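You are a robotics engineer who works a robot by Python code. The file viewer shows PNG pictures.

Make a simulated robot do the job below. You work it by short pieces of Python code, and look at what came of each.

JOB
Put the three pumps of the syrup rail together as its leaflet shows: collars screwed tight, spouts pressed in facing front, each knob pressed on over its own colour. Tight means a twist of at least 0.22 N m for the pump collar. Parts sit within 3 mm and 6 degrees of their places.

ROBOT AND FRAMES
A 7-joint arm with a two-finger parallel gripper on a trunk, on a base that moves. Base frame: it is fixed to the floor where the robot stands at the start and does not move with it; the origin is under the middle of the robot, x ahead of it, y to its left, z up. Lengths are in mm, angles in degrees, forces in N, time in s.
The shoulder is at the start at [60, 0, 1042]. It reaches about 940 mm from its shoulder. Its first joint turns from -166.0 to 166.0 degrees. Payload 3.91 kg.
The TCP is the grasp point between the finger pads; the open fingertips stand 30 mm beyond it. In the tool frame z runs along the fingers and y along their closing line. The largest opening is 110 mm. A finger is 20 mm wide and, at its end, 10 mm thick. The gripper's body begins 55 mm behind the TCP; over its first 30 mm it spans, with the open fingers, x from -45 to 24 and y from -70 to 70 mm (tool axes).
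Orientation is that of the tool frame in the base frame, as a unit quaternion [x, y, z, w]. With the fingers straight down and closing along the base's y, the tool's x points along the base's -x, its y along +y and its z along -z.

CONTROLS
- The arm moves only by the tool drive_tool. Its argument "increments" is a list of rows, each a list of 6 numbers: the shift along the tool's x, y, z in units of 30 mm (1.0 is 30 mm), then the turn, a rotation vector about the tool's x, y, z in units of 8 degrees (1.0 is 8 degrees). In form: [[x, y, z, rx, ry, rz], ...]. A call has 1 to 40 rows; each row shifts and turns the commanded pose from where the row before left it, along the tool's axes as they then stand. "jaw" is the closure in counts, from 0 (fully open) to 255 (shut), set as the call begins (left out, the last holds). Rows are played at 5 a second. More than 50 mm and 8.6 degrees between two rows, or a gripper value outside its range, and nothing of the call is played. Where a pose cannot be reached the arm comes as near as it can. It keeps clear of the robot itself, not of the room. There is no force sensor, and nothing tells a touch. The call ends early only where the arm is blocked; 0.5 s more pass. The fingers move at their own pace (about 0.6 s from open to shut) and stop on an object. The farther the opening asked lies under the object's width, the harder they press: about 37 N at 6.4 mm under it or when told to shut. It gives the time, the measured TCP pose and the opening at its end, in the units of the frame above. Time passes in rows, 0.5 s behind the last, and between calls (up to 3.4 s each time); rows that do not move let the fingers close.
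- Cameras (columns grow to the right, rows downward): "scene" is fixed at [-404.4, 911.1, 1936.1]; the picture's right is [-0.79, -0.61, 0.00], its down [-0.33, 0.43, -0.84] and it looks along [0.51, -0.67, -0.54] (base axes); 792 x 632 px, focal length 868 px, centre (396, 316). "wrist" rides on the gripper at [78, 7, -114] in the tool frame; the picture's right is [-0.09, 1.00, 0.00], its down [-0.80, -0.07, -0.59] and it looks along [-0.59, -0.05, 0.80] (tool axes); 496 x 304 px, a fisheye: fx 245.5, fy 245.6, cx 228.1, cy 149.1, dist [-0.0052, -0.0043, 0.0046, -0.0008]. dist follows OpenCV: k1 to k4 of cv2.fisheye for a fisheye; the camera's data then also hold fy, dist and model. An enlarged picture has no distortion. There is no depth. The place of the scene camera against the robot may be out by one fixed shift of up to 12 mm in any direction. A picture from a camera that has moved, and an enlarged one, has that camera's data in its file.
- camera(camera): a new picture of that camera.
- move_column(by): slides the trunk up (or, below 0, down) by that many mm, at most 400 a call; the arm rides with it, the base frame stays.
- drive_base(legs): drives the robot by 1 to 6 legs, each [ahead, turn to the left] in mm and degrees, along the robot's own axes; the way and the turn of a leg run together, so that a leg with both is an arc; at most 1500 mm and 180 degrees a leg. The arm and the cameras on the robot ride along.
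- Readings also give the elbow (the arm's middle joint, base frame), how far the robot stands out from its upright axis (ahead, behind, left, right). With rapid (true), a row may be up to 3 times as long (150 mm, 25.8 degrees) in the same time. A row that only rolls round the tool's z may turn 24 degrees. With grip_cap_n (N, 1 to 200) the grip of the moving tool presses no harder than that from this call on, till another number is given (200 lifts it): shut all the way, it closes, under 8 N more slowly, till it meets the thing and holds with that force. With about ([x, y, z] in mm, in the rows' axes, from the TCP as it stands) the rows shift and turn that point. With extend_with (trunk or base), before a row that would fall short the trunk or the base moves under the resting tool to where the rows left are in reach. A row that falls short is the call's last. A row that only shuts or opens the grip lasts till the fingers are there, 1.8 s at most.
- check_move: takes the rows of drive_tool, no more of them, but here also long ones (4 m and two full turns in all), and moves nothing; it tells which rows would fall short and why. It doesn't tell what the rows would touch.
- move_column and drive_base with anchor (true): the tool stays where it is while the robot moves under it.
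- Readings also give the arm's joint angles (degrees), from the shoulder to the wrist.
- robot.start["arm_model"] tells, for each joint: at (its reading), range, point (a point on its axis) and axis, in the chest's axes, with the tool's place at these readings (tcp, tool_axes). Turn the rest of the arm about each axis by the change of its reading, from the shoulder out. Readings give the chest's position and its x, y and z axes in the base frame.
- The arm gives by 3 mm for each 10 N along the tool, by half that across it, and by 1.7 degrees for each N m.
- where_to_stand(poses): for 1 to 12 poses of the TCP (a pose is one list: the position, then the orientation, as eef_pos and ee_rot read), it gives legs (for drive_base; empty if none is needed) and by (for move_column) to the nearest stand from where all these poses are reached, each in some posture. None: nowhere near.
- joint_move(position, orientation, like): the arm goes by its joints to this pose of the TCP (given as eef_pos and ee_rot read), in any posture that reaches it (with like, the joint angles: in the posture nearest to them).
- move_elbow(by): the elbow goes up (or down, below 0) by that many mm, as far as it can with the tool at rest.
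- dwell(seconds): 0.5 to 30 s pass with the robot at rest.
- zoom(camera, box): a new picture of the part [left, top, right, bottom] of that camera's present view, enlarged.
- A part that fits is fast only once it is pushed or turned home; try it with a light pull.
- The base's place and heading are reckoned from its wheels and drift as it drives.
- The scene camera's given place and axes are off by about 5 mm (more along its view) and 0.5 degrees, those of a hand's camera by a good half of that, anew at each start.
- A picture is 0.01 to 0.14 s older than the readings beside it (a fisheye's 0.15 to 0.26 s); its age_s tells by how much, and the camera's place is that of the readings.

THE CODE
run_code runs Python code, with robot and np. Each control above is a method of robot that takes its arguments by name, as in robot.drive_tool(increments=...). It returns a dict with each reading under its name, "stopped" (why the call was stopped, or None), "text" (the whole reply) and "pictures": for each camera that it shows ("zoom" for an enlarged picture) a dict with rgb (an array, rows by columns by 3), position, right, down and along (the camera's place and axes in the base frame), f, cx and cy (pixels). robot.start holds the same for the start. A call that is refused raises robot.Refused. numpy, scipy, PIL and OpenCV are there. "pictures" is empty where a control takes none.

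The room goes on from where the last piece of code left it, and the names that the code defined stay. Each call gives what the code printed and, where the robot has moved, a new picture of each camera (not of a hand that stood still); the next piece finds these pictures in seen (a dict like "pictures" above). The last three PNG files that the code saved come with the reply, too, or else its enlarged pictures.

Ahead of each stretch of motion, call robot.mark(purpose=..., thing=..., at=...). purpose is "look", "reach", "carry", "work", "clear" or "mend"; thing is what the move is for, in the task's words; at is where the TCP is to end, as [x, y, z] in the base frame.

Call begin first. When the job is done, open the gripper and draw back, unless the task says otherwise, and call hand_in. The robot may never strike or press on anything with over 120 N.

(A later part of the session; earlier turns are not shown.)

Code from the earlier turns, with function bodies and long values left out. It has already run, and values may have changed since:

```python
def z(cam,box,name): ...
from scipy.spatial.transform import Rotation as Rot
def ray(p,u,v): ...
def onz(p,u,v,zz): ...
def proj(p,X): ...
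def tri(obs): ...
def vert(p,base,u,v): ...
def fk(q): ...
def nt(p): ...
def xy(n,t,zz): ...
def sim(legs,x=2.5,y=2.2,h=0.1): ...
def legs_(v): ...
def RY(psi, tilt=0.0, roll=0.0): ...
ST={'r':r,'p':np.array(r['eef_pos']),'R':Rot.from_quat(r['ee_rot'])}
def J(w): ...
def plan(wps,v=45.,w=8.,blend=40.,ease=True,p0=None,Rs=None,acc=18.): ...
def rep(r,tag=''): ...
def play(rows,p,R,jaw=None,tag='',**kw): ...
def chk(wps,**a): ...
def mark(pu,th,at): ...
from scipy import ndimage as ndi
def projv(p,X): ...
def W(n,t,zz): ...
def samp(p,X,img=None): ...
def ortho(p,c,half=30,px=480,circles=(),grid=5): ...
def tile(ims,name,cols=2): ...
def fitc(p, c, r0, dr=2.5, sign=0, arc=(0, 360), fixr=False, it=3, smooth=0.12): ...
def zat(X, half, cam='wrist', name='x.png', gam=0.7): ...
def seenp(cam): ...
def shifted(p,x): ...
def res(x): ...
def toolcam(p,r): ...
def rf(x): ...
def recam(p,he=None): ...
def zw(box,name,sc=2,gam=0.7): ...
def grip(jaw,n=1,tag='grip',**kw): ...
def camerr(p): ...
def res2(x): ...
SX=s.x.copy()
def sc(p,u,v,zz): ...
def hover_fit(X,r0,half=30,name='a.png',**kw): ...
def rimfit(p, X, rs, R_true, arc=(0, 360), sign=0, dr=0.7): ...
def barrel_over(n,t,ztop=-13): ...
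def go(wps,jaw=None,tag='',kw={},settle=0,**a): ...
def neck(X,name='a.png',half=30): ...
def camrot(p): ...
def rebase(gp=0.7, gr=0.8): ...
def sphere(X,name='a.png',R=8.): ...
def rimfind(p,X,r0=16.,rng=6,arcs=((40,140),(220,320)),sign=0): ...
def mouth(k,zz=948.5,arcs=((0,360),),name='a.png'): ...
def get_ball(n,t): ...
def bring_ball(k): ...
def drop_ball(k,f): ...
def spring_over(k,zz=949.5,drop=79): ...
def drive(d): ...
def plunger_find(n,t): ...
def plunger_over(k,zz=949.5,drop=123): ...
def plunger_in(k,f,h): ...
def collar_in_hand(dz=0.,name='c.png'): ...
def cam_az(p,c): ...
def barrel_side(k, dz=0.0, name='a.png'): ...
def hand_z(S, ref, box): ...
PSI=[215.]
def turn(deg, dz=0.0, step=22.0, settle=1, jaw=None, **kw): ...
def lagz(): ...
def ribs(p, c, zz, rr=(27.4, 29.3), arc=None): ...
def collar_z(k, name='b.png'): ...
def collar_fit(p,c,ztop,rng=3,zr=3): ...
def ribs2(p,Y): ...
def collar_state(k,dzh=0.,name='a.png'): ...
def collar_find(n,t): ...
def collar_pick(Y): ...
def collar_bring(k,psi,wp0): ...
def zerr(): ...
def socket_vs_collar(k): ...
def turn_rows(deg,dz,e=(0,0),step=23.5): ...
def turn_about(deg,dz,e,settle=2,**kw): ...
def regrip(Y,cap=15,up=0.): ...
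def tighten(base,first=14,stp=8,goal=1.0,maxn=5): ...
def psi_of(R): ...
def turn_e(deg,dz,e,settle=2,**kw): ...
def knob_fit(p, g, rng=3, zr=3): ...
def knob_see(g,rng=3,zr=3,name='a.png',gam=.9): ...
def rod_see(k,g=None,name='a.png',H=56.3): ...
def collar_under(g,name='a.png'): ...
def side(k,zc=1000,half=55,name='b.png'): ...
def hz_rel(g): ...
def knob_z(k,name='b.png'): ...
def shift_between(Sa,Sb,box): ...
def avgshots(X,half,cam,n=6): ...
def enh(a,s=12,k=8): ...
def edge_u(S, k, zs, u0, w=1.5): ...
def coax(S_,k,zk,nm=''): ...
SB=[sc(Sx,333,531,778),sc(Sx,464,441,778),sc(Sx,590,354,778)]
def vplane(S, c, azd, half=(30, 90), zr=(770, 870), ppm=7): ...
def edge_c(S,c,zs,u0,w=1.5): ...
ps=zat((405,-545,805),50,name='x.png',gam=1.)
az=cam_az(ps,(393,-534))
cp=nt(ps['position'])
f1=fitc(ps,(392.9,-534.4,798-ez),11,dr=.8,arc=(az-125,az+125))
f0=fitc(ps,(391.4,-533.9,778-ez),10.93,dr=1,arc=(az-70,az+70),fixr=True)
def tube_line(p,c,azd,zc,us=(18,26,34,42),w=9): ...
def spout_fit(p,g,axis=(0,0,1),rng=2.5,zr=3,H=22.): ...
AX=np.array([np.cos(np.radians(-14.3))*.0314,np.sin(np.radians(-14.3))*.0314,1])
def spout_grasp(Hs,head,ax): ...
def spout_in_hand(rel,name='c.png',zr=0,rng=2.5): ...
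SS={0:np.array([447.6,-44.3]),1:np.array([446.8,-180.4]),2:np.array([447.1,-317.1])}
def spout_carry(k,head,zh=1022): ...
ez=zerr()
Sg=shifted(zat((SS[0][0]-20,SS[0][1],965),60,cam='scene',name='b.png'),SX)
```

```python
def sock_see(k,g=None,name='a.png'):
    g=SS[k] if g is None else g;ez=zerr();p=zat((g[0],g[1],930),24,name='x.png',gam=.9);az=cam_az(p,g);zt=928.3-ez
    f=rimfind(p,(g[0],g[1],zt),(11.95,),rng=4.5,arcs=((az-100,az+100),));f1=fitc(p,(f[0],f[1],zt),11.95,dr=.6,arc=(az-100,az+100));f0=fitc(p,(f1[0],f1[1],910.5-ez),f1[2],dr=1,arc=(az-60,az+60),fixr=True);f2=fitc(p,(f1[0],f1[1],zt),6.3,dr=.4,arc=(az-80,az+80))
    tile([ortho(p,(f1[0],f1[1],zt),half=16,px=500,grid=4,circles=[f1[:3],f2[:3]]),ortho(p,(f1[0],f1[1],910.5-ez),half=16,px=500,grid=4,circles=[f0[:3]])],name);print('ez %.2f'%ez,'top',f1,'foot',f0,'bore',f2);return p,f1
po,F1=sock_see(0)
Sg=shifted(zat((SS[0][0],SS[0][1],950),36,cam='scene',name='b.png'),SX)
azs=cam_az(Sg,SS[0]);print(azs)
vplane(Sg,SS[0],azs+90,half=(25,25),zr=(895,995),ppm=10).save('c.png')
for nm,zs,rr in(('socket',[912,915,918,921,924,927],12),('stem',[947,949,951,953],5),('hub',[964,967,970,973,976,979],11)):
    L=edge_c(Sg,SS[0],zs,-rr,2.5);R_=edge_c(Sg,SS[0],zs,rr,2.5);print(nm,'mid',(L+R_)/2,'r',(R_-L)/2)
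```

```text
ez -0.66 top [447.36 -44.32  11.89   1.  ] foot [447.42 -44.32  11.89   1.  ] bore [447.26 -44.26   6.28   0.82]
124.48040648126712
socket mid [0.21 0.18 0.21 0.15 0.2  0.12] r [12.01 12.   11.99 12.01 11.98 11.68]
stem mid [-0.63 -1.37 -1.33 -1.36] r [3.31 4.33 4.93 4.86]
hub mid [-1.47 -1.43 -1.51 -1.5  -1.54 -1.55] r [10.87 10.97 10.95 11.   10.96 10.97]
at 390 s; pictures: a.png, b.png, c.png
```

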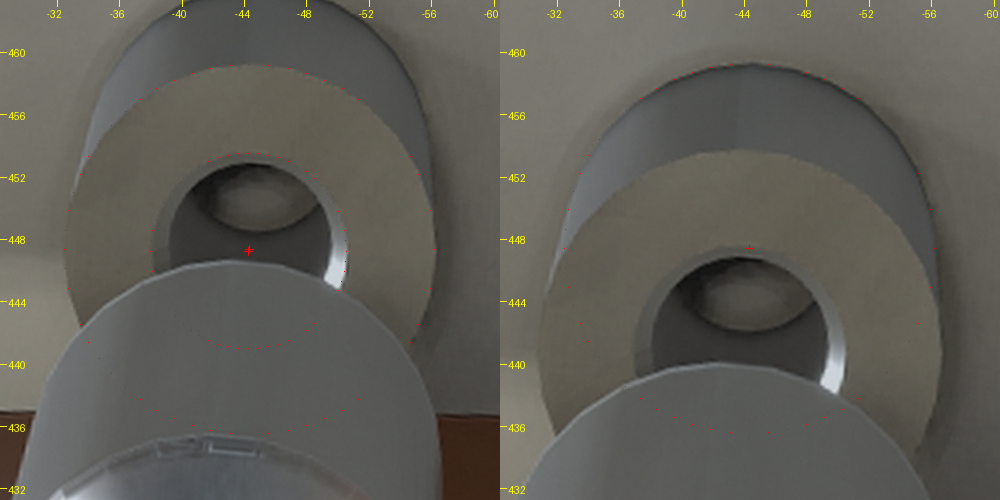

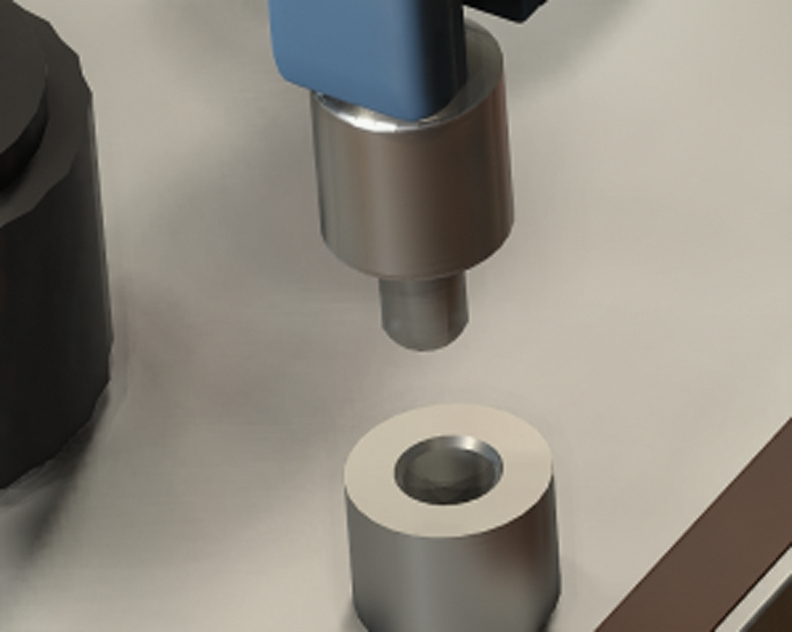

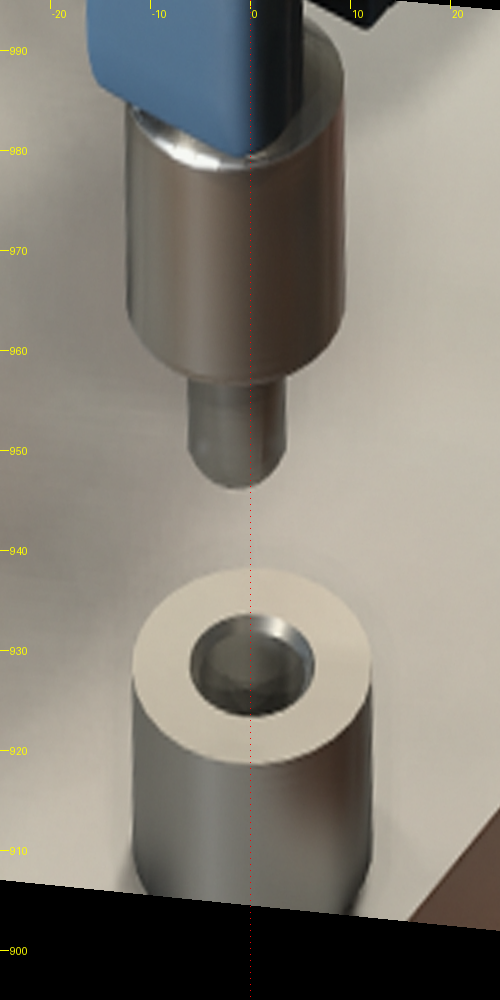

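```python
e0=zerr();g=np.array([443.75,-44.35])
r=go([(xy(g[0],g[1],1010),None,8),(xy(g[0],g[1],990),None,5)],blend=3,settle=1);e1=zerr();print(e0,e1)
def spout_side(k,name='b.png',zs=(934,937,940,943,946)):
    Sg=shifted(zat((SS[k][0],SS[k][1],940),36,cam='scene',name=name),SX);azs=cam_az(Sg,SS[k]);vplane(Sg,SS[k],azs+90,half=(25,25),zr=(905,975),ppm=10).save('c.png')
    for nm,zz,rr in(('socket',[912,915,918,921,924],12),('hub',list(zs),11)):
        L=edge_c(Sg,SS[k],zz,-rr,2);R_=edge_c(Sg,SS[k],zz,rr,2);print(nm,'mid',(L+R_)/2,'r',(R_-L)/2)
    return Sg
Sa=spout_side(0)
```

```text
t 391.5 cmd [443.75 -44.35 990.  ] err [1.6  1.56 1.5 ] rot [ 0.11 -0.01 -0.1 ] open 10.1 q [-10.1, 36.8, 32.7, 107.7, -28.1, 43.6, -121.1] ch 1140.8  
-0.657746640745188 1.1090246812685223
socket mid [0.14 0.15 0.13 0.13 0.12] r [12.02 11.97 12.01 11.95 12.  ]
hub mid [0.31 0.33 0.32 0.32 0.34] r [10.99 10.93 11.   10.94 10.98]
at 392 s; pictures: scene, wrist, b.png, c.png
```

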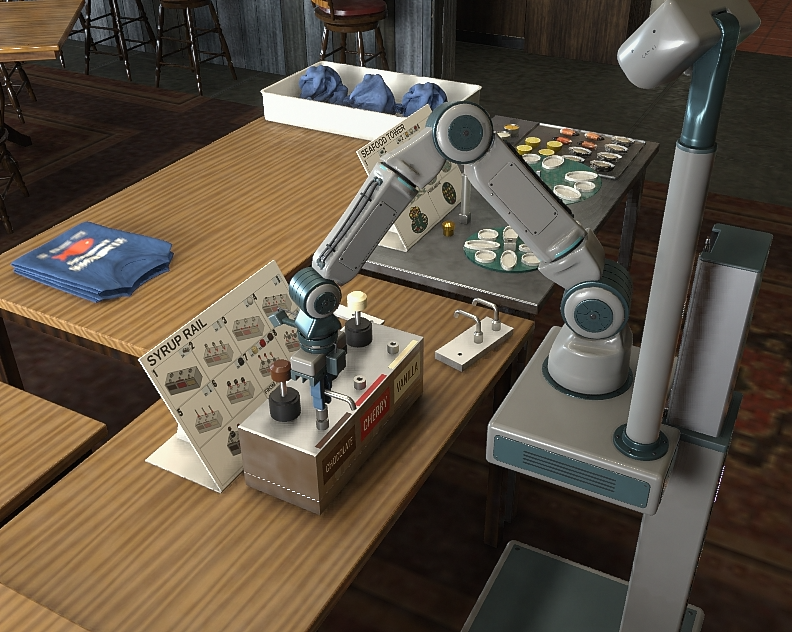

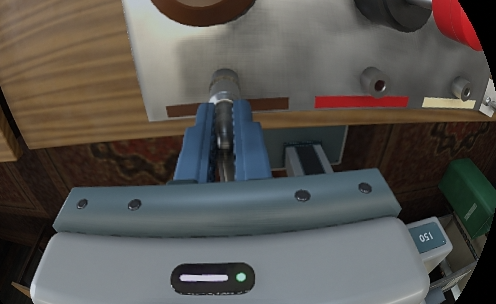

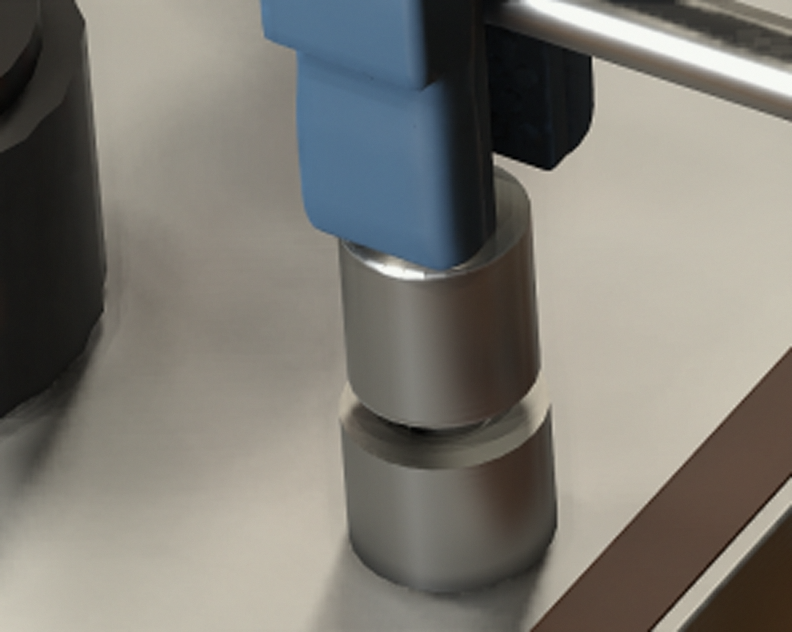

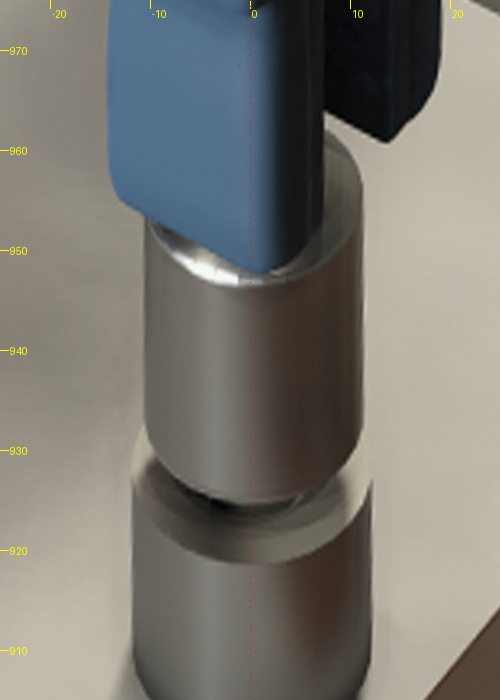

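```python
def heading(k,zt,name='a.png'):
    S=shifted(zat((SS[k][0]-35,SS[k][1],zt-10),48,cam='scene',name='x.png'),SX);vplane(S,SS[k],180,half=(20,85),zr=(zt-45,zt+20),ppm=7).save(name)
    us=np.array([22,28,34,40,46.]);zs=np.arange(zt-14,zt+14,.03);o=[]
    for u in us:
        U=u+np.linspace(-2,2,9)[:,None];v=samp(S,W(SS[k][0]-U+0*zs,SS[k][1]+0*U+0*zs,zs+0*U)).mean(0);d=np.linalg.norm(ndi.gaussian_filter1d(v,5,axis=0,order=1),axis=1)
        pk_=[i for i in range(1,len(d)-1) if d[i]>=d[i-1] and d[i]>d[i+1] and d[i]>.3];o.append((zs[pk_[0]],zs[pk_[-1]]))
    o=np.array(o);print('lower',o[:,0],'upper',o[:,1],'slopes deg',np.degrees(np.polyfit(us,o,1)[0]));return S
Sh=heading(0,991.5)
```

```text
lower [978.85 985.96 985.99 986.05 986.11] upper [1004.89 1004.05 1001.92 1001.29 1002.01] slopes deg [13.95 -8.14]
at 392 s; pictures: x.png, a.png
```

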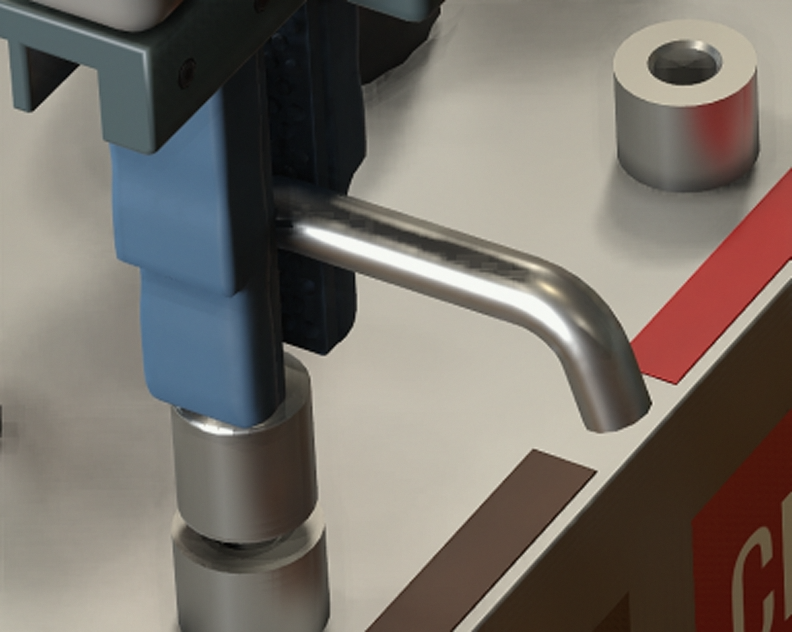

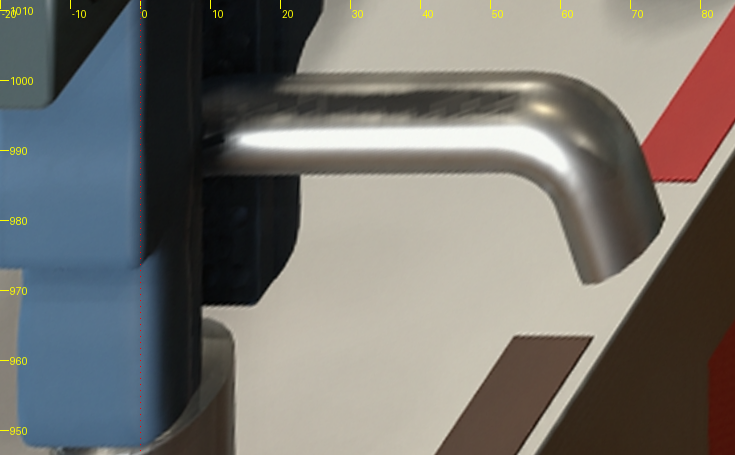

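```python
mark('work','spout',xy(g[0],g[1],975))
r=go([(xy(g[0],g[1],974.3),None,3.5)],settle=2);l=np.array(lagz());print(l,'F≈%.0f'%((l[2:].mean()-.3)/.3),'hand z %.1f'%(974.3+l[2:].mean()))
Sb=spout_side(0,zs=(932,935,938,941));p,Hs,E2=spout_in_hand(nt(ST['R'].apply([3.5,0,35.4])),name='a.png')
```

```text
t 393.0 cmd [443.75 -44.35 974.3 ] err [ 1.02  0.54 10.8 ] rot [ 0.11 -0.01  0.02] open 10.1 q [-10.4, 37.8, 32.4, 107.2, -28.6, 43.3, -120.8] ch 1140.7  
[ 0.02  0.07 10.8  11.85] F≈37 hand z 985.6
socket mid [0.15 0.15 0.13 0.14 0.13] r [12.03 11.97 12.01 11.94 11.99]
hub mid [0.1  0.11 0.08 0.1 ] r [10.94 11.01 10.94 11.  ]
hub [447.08 -44.27 938.9 ] 0.99 in tool [ 3.33 -0.08 35.4 ] free (array([445.98, -44.19, 935.94]), np.float64(1.0071386362504038))
at 393 s; pictures: scene, wrist, c.png, x.png, a.png
```

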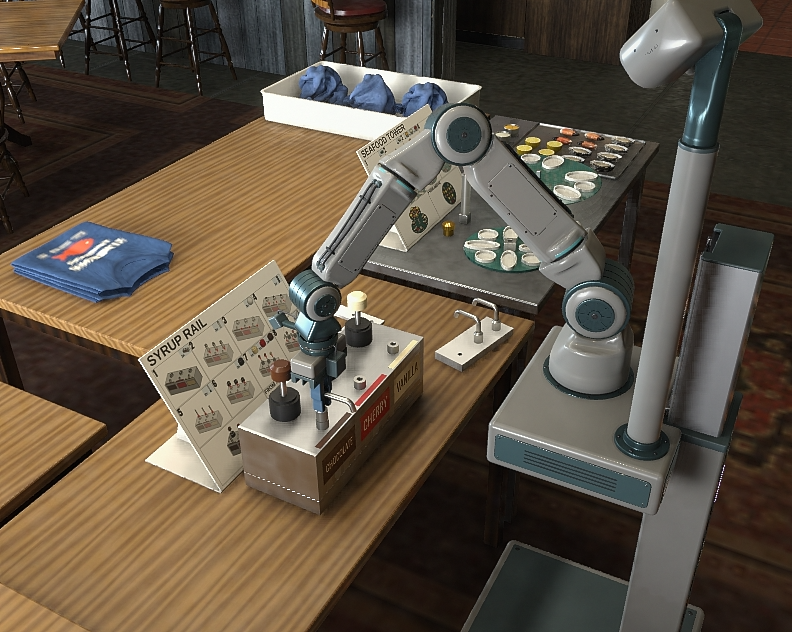

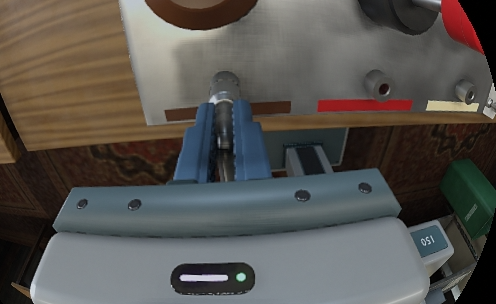

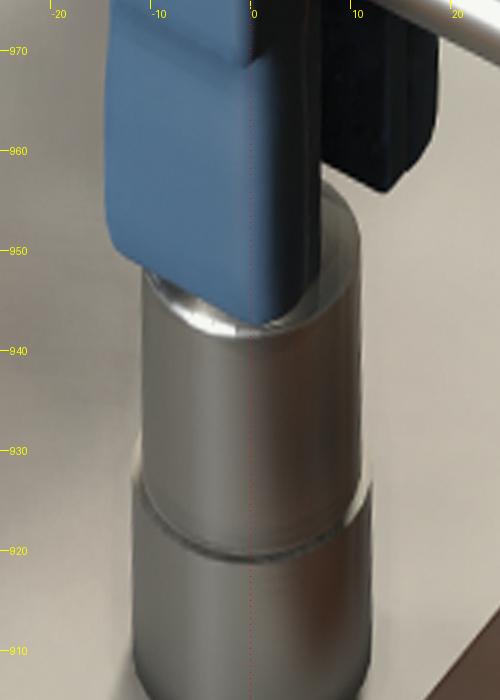

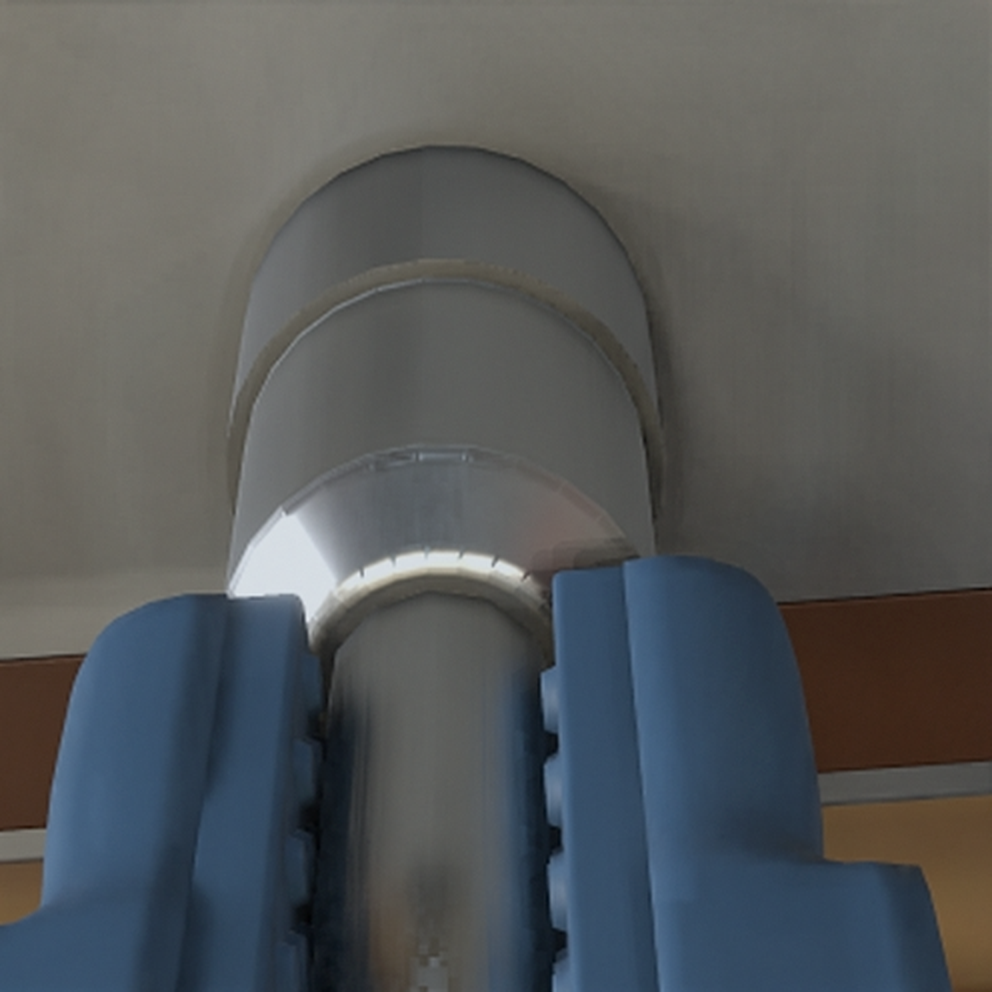

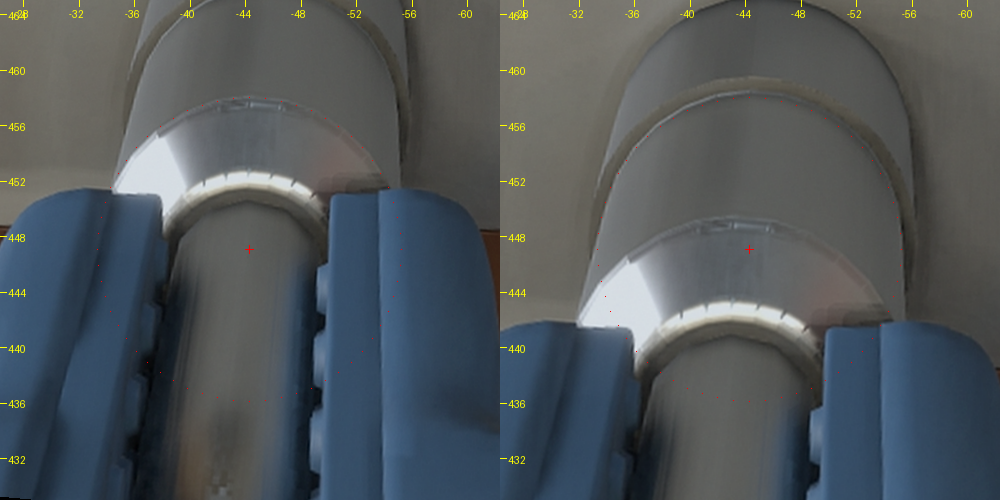

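```python
r=go([(xy(g[0],g[1],987.3),None,5)],settle=2);l=np.array(lagz());print(l,'F≈%.0f'%((l[2:].mean()-.3)/.3),'hand z %.1f'%(987.3+l[2:].mean()))
Sc=spout_side(0,zs=(932,935,938,941));Sb['_X']=xy(*SS[0],935);print('hub moved',shift_between(Sb,Sc,(370,300,520,455)),'finger',shift_between(Sb,Sc,(300,130,470,290)))
```

```text
t 394.1 cmd [443.75 -44.35 987.3 ] err [ 1.02  0.54 -2.2 ] rot [ 0.11 -0.01  0.02] open 10.1 q [-10.2, 37.3, 32.5, 107.7, -28.5, 43.2, -120.8] ch 1142.8  
[ 0.02  0.08 -2.2  -1.11] F≈-7 hand z 985.6
socket mid [0.14 0.14 0.13 0.13 0.13] r [12.02 11.96 12.01 11.95 11.99]
hub mid [0.1  0.1  0.08 0.1 ] r [10.94 11.02 10.94 11.  ]
hub moved (np.int64(0), np.float64(0.011298583289225325)) finger (np.int64(0), np.float64(0.02689946544216728))
at 394 s; pictures: scene, wrist, b.png, c.png
```

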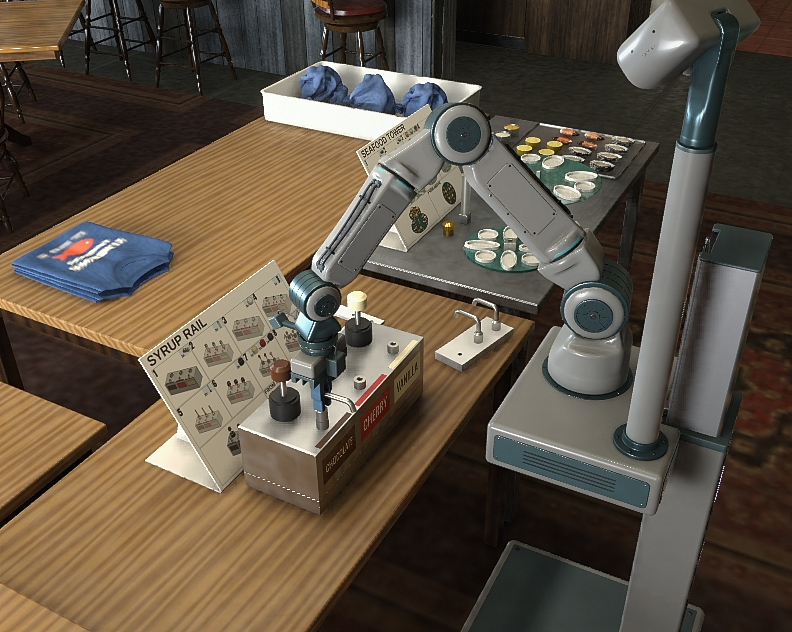

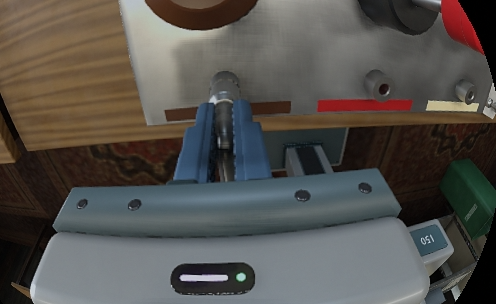

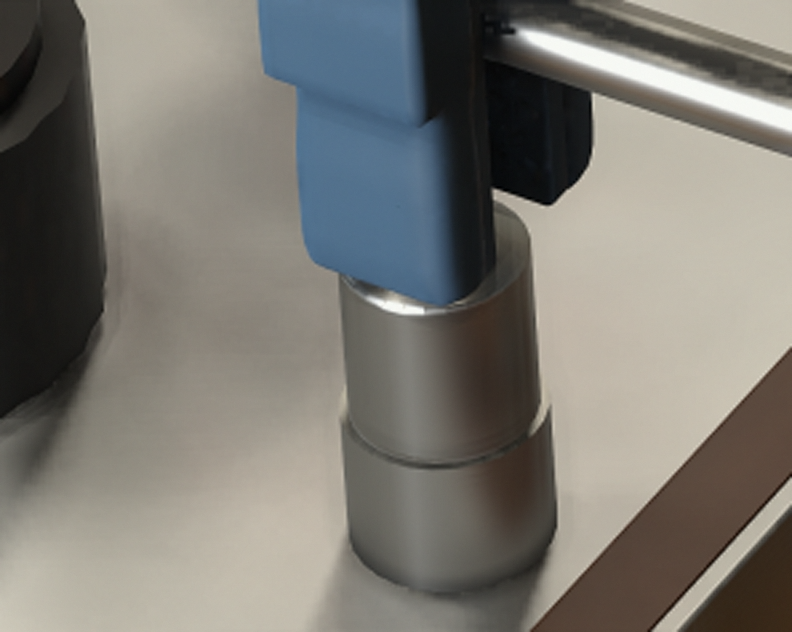

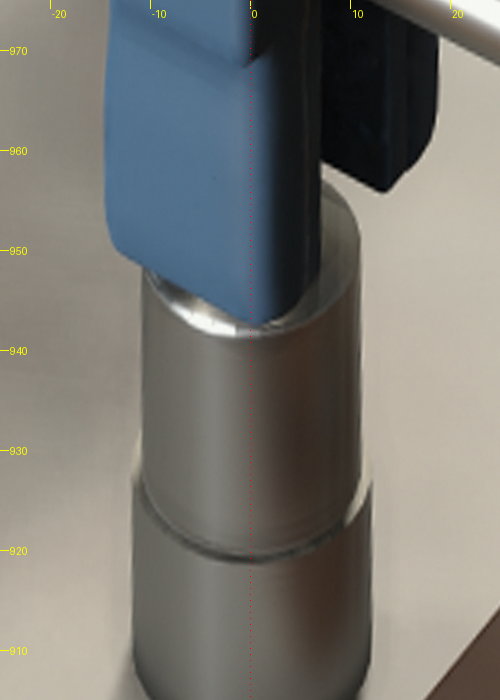

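```python
def spout_reach(b):
    c=nt(ST['p']);mark('clear','spout',xy(c[0],c[1],1045));grip(J(32));RP=RY(-14,-1.8)
    a=np.array([c[0],c[1],1048]);e=np.array([b[0]+3,b[1]-1,960]);m=(a+e)/2;m[2]=1040
    wp=[(xy(*a),RY(180),30),(xy(*m),RY(85)),(xy(*e),RY(-8,-1.8)),(xy(b[0]+3,b[1]-1,890),RP,22)]
    rows,p2,q2=plan(wp,blend=16);t_=robot.check_move(increments=rows[:40])['text'];print(len(rows),t_);assert 'every row' in t_
    mark('reach','spout',xy(b[0]+3,b[1]-1,835));go(wp,blend=16,settle=3)
    ps=zat((b[0]+12,b[1]-3,805),50,name='x.png',gam=1.);ez=zerr();Hs,s_=spout_fit(ps,(b[0],b[1],798.7-ez),AX,H=21,zr=0,rng=4);print('ez',ez,Hs,s_,'free',spout_fit(ps,Hs,AX,H=21.5,zr=3))
    head,off=tube_line(ps,Hs[:2]+AX[:2]*38,-14,836-ez)
    tile([ortho(ps,Hs,half=20,px=500,grid=4,circles=[(Hs[0],Hs[1],10.95)]),ortho(ps,(Hs[0]+25,Hs[1]-6,836-ez),half=40,px=500,grid=10)],'a.png');return Hs,head
Hs,head=spout_reach((374.8,-602.6))
```

```text
grip t 394.8 cmd [443.75 -44.35 987.3 ] err [0.66 0.2  0.3 ] rot [ 0.11 -0.01 -0.1 ] open 32.0 q [-10.0, 37.1, 32.6, 107.8, -28.4, 43.3, -121.0] ch 1143.0  
30 every row is in reach
 t 401.5 cmd [ 377.8 -603.6  890. ] err [-0.1  -0.32  0.7 ] rot [-0.18  0.07 -0.08] open 32.0 q [31.5, 40.4, -9.9, 118.7, 13.7, 23.7, -37.3] ch 1141.2  
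ez 1.0287797898529334 [ 375.76 -602.77  797.67] 1.1655715965067992 free (array([ 375.16, -602.44,  800.13]), np.float64(1.1664067331919397))
tube mid [0.09 0.06 0.03 0.01] r [5.58 5.61 5.58 5.59] heading -14.18 offset at the riser 0.14
at 402 s; pictures: scene, wrist, x.png, a.png
```

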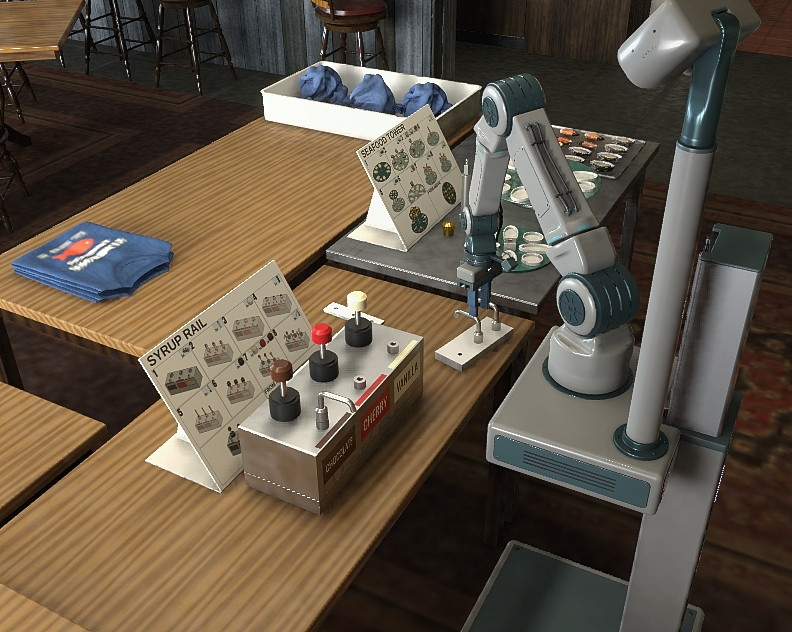

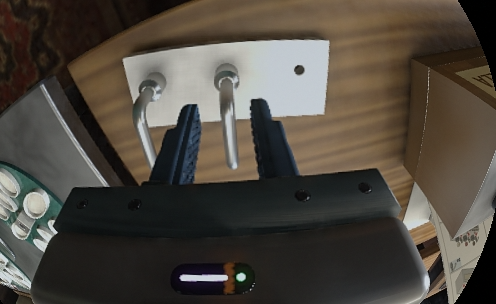

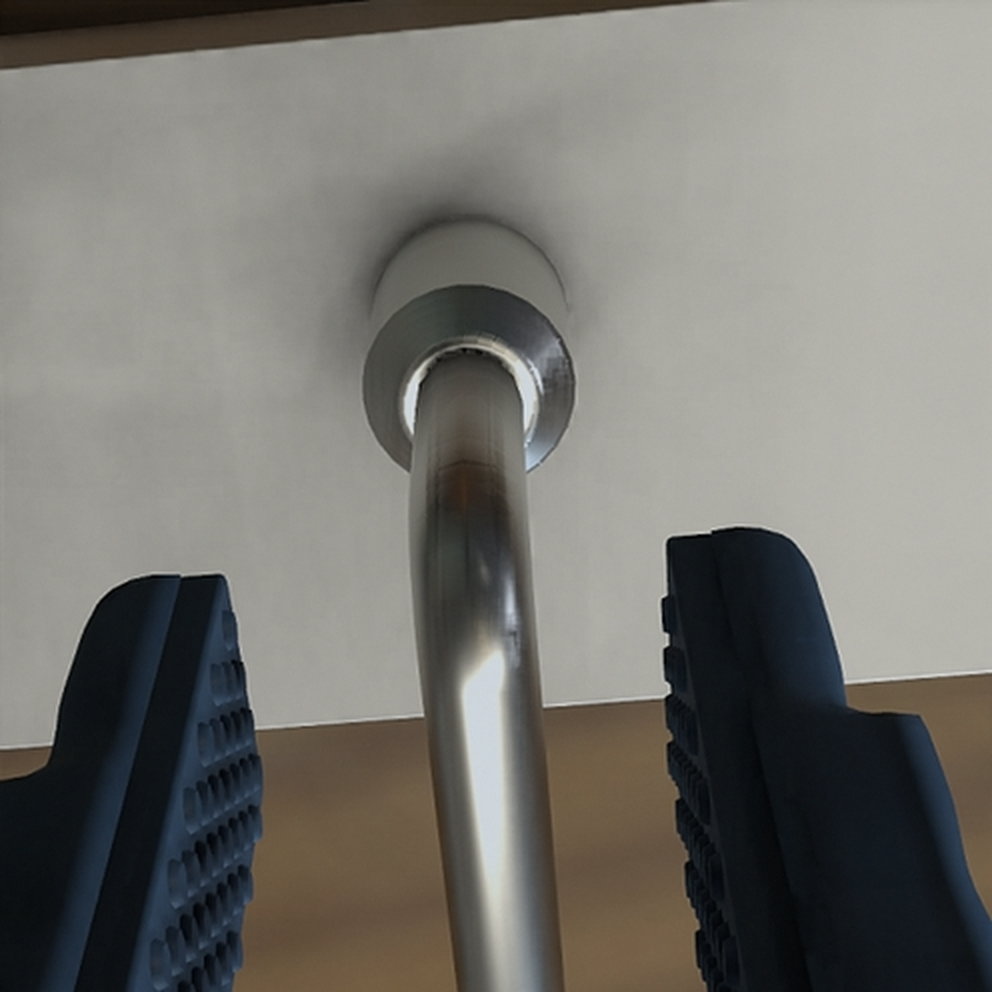

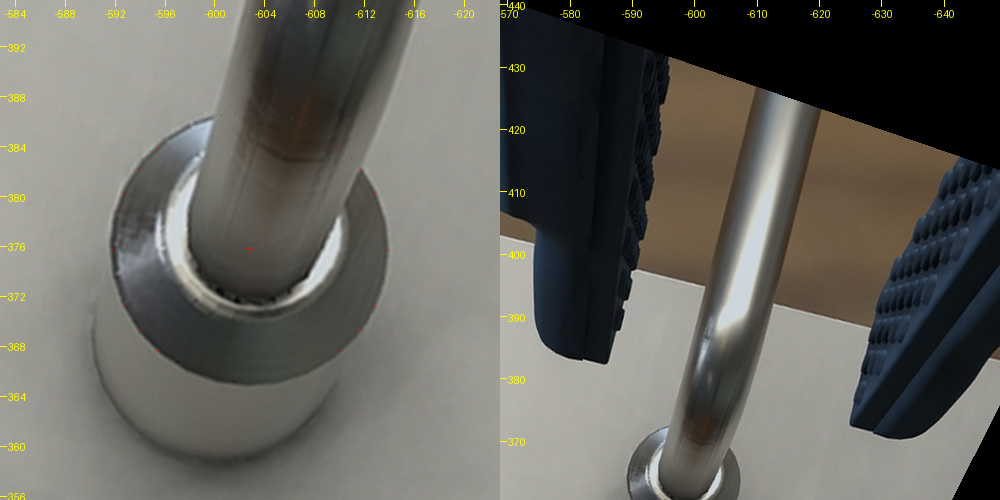

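```python
p,H1,ES=spout_grasp(Hs+[-.6,.2,1.],head,AX)
def spout_carry(k,head,zh=1020,ex=3.):
    c=nt(ST['p']);ax=-nt(ST['R'].apply([0,0,1]));RP=ST['R'];g=SS[k]-[ex,0];RF=RY(180)
    mark('carry','spout',xy(g[0],g[1],986))
    a=c+ax*30;b=np.array([c[0]+5,c[1]+12,990]);e=np.array([g[0],g[1],zh+35]);m=(b+e)/2;m[2]=1062;m[0]-=5
    wp=[(xy(*a),RP,12),(xy(*(c+ax*60)),RP,30),(xy(*b),RY(head+45)),(xy(*m),RY(110)),(xy(*e),RF),(xy(g[0],g[1],zh),RF,12)]
    rows,p2,q2=plan(wp,blend=30);t_=robot.check_move(increments=rows[:40])['text'];print(len(rows),t_);assert 'every row' in t_
    r=go(wp,blend=30,settle=3);PSI[0]=180;return r
def spout_align(k):
    p,Hs,ES=spout_in_hand(nt(ST['R'].apply([3,0,36.4])),name='x.png');po,F1=sock_see(k)
    Sg=shifted(zat((SS[k][0],SS[k][1],950),36,cam='scene',name='b.png'),SX);azs=cam_az(Sg,SS[k]);vplane(Sg,SS[k],azs+90,half=(25,25),zr=(895,995),ppm=10).save('c.png');o={}
    for nm,zs,rr in(('socket',[912,915,918,921,924],12),('stem',[949,950,951,952],5),('hub',[964,967,970,973,976],11)):
        L=edge_c(Sg,SS[k],zs,-rr,3);R_=edge_c(Sg,SS[k],zs,rr,3);print(nm,'mid',(L+R_)/2,'r',(R_-L)/2);o[nm]=np.median((L+R_)/2)
    e=np.array([-np.sin(np.radians(azs)),np.cos(np.radians(azs))]);dt=Hs[1]-F1[1];dn=((o['hub']-o['socket'])-e[1]*dt)/e[0];print('stem off by n %.2f t %.2f; wrist alone n %.2f'%(dn,dt,Hs[0]-F1[0]));return np.array([dn,dt])
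r=spout_carry(1,head);off=spout_align(1)
```

```text
t 402.7 cmd [ 378.27 -603.36  837.17] err [-0.52 -1.48  1.63] rot [-0.27  0.21 -0.24] open 30.5 q [33.5, 47.7, -7.4, 116.9, 14.9, 17.9, -37.9] ch 1141.2  
grip t 403.7 cmd [ 378.27 -603.36  837.17] err [-1.34 -0.33  2.03] rot [-0.16  0.19 -0.24] open 10.2 q [33.8, 47.6, -7.3, 117.0, 14.9, 17.8, -38.1] ch 1141.2  
hub [ 375.68 -602.61  798.67] 0.90 in tool [ 1.48  0.09 38.57] free (array([ 374.71, -602.28,  801.4 ]), np.float64(0.9294418135574675))
31 every row is in reach
 t 410.6 cmd [ 443.8 -180.4 1020. ] err [0.88 0.95 0.8 ] rot [-0.24 -0.1  -0.55] open 10.2 q [10.5, 26.6, 36.8, 119.6, -24.5, 41.1, -136.8] ch 1141.0  
hub [ 446.26 -180.63  983.6 ] 0.85 in tool [ 2.46  0.23 36.4 ] free (array([ 447.71, -180.92,  987.17]), np.float64(0.9336588933345408))
ez 0.57 top [ 452.73 -179.67   11.06    0.97] foot [ 452.79 -179.52   11.06    0.35] bore [ 450.44 -179.51    8.4     0.8 ]
socket mid [-0.08 -0.09 -0.09 -0.06 -0.09] r [11.92 11.95 11.99 11.96 11.91]
stem mid [1.47 1.47 1.44 1.42] r [4.87 4.87 4.88 4.92]
hub mid [1.33 1.28 1.28 1.28 1.2 ] r [10.97 10.9  10.96 10.96 10.92]
stem off by n -1.02 t -0.96; wrist alone n -6.47
at 411 s; pictures: scene, wrist, a.png, b.png, c.png
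```

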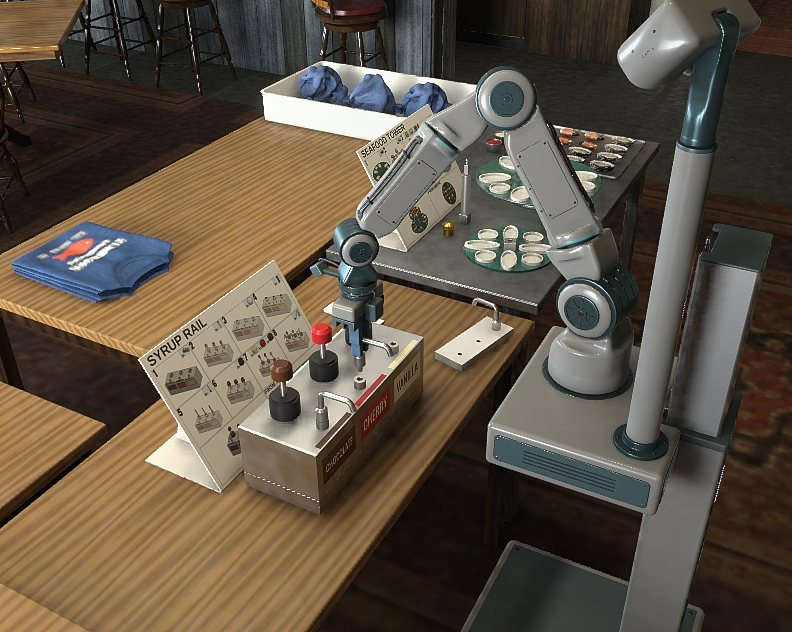

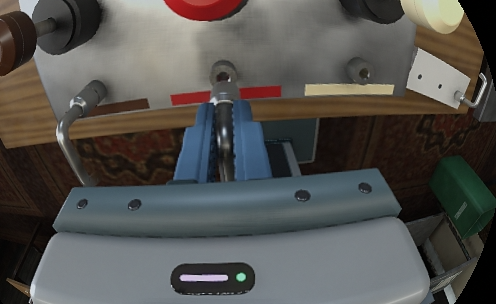

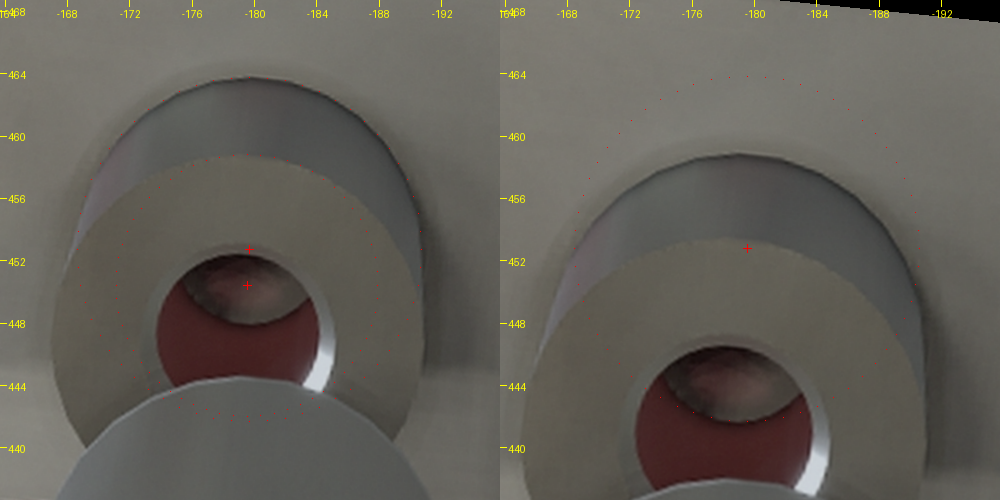

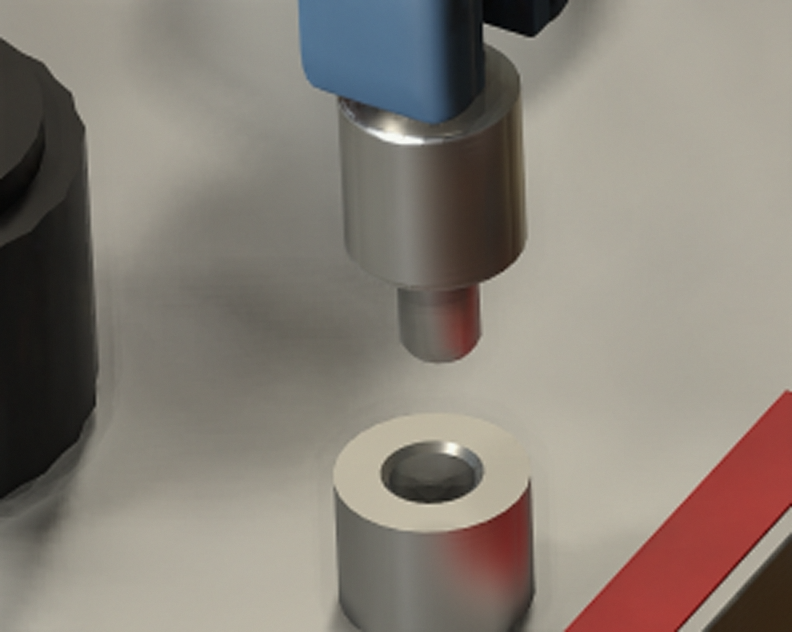

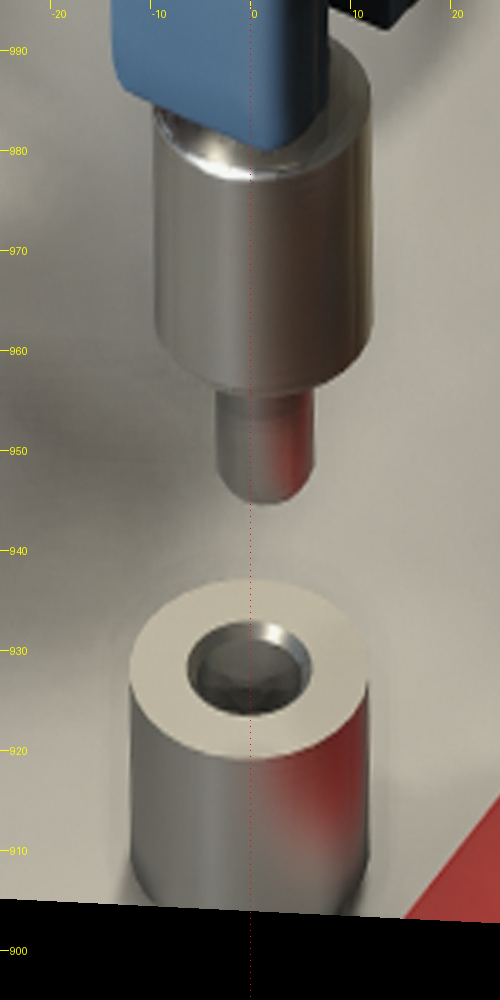

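```python
def sock_see(k,g=None,name='a.png'):
    g=SS[k] if g is None else g;ez=zerr();p=zat((g[0],g[1],930),24,name='x.png',gam=.9);az=cam_az(p,g);zt=928.3-ez
    f=rimfind(p,(g[0],g[1],910.5-ez),(11.9,),rng=3.4,arcs=((az-65,az+65),));f0=fitc(p,(f[0],f[1],910.5-ez),11.9,dr=.6,arc=(az-60,az+60),fixr=True);f1=fitc(p,(f0[0],f0[1],zt),11.9,dr=.6,arc=(az-100,az+100));f2=fitc(p,(f1[0],f1[1],zt),6.3,dr=.4,arc=(az-80,az+80))
    tile([ortho(p,(f1[0],f1[1],zt),half=16,px=500,grid=4,circles=[f1[:3],f2[:3]]),ortho(p,(f1[0],f1[1],910.5-ez),half=16,px=500,grid=4,circles=[f0[:3]])],name);print('ez %.2f'%ez,'top',f1,'foot',f0,'bore',f2);return p,f1
off=spout_align(1)
```

```text
hub [ 446.26 -180.63  983.6 ] 0.87 in tool [ 2.46  0.23 36.4 ] free (array([ 447.71, -180.92,  987.17]), np.float64(0.9596121240938719))
ez 0.57 top [ 446.84 -178.89   11.94    0.96] foot [ 447.   -178.87   11.9     1.  ] bore [ 446.91 -178.88    6.23    0.97]
socket mid [-0.08 -0.09 -0.09 -0.06 -0.1 ] r [11.92 11.95 11.99 11.96 11.92]
stem mid [1.47 1.47 1.43 1.41] r [4.87 4.87 4.89 4.93]
hub mid [1.34 1.29 1.28 1.28 1.2 ] r [10.98 10.89 10.96 10.96 10.92]
stem off by n -0.55 t -1.74; wrist alone n -0.58
at 411 s; pictures: a.png, b.png, c.png
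```

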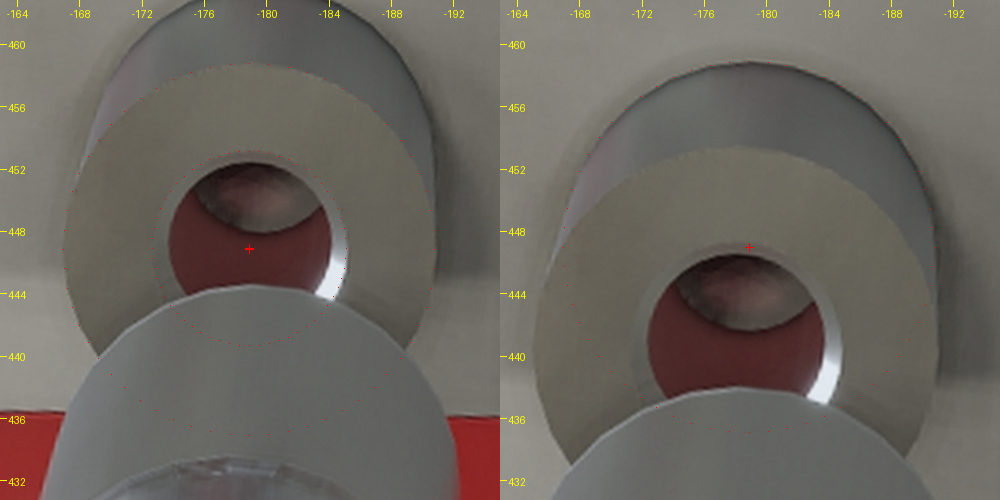

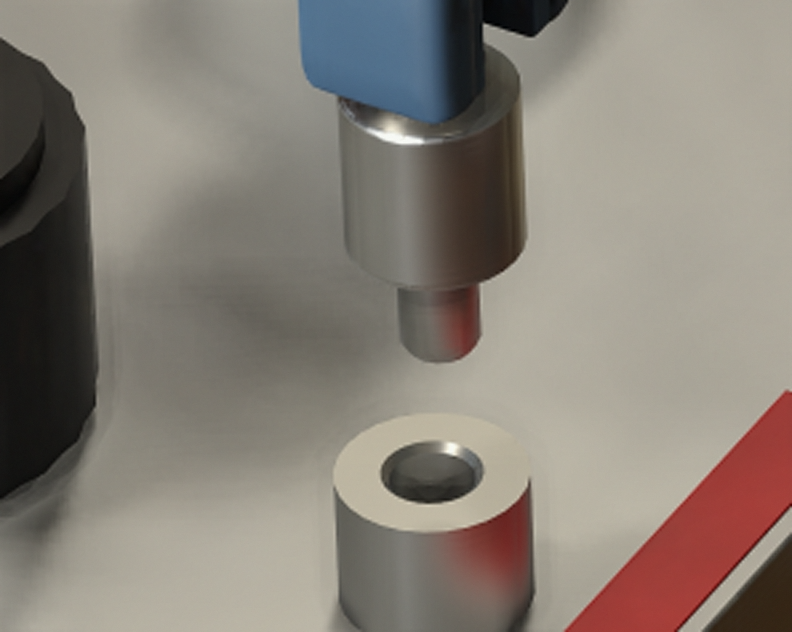

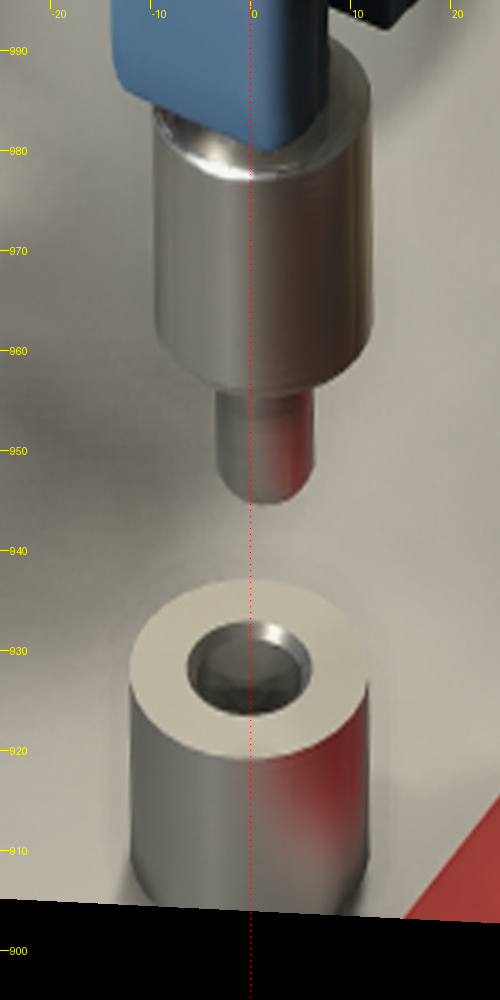

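```python
def spout_in(k,off,zs):
    e0=zerr();g=nt(ST['p'])[:2]-off
    r=go([(xy(g[0],g[1],zs+24),None,8),(xy(g[0],g[1],zs+5),None,5)],blend=3,settle=1);e1=zerr();print(e0,e1);assert e1<e0+2.5
    e=(e0+e1)/2;mark('work','spout',xy(g[0],g[1],zs))
    r=go([(xy(g[0],g[1],zs-11),None,3.5)],settle=2);l=np.array(lagz());F=(l[2:].mean()-e)/.3;print(l,'F≈%.0f'%F,'hand z %.1f'%(zs-11+l[2:].mean()));assert 25<F<48
    Sb=spout_side(k,name='a.png',zs=(932,935,938,941));Sb['_X']=xy(*SS[k],935);hz=zs-11+l[2:].mean()
    r=go([(xy(g[0],g[1],hz-e+2.),None,5)],settle=2);l=np.array(lagz());print(l,'F≈%.0f'%((l[2:].mean()-e)/.3),'hand z %.1f'%(nt(ST['p'])[2]+l[2:].mean()))
    Sc=spout_side(k,zs=(932,935,938,941));print('hub moved',shift_between(Sb,Sc,(350,300,500,455)));heading(k,986.5)
spout_in(1,off,985.5)
```

```text
t 412.1 cmd [ 444.35 -178.66  990.5 ] err [1.65 0.4  1.1 ] rot [-0.11  0.01 -0.44] open 10.2 q [8.2, 30.1, 34.3, 120.2, -27.7, 37.6, -134.1] ch 1141.0  
0.5741514827980154 1.4013098777481332
 t 413.6 cmd [ 444.35 -178.66  974.5 ] err [ 1.02 -0.3  12.4 ] rot [-0.11  0.01 -0.32] open 10.2 q [7.7, 30.9, 33.8, 120.1, -28.5, 36.9, -133.5] ch 1141.1  
[-0.32 -0.29 12.4  12.02] F≈37 hand z 986.7
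socket mid [-0.05 -0.09 -0.1  -0.06 -0.08] r [11.97 11.91 11.98 11.98 11.92]
hub mid [-0.07 -0.13 -0.18 -0.13] r [10.97 10.97 10.96 10.97]
 t 414.9 cmd [ 444.35 -178.66  987.72] err [0.58 1.29 1.68] rot [-0.23  0.02 -0.44] open 10.2 q [8.0, 30.4, 34.1, 120.3, -28.2, 37.2, -133.7] ch 1142.1  
[-0.44 -0.39  1.68  0.42] F≈0 hand z 988.8
socket mid [-0.05 -0.08 -0.1  -0.06 -0.08] r [11.97 11.9  11.98 11.98 11.92]
hub mid [-0.32 -0.29 -0.27 -0.36] r [10.96 10.97 10.97 10.96]
hub moved (np.int64(-2), np.float64(1.9816723788296715))
lower [973.46 982.58 982.64 982.67 982.7 ] upper [1000.13  997.25  998.    998.06  998.12] slopes deg [17.73 -3.07]
at 415 s; pictures: scene, wrist, c.png, x.png, a.png
```

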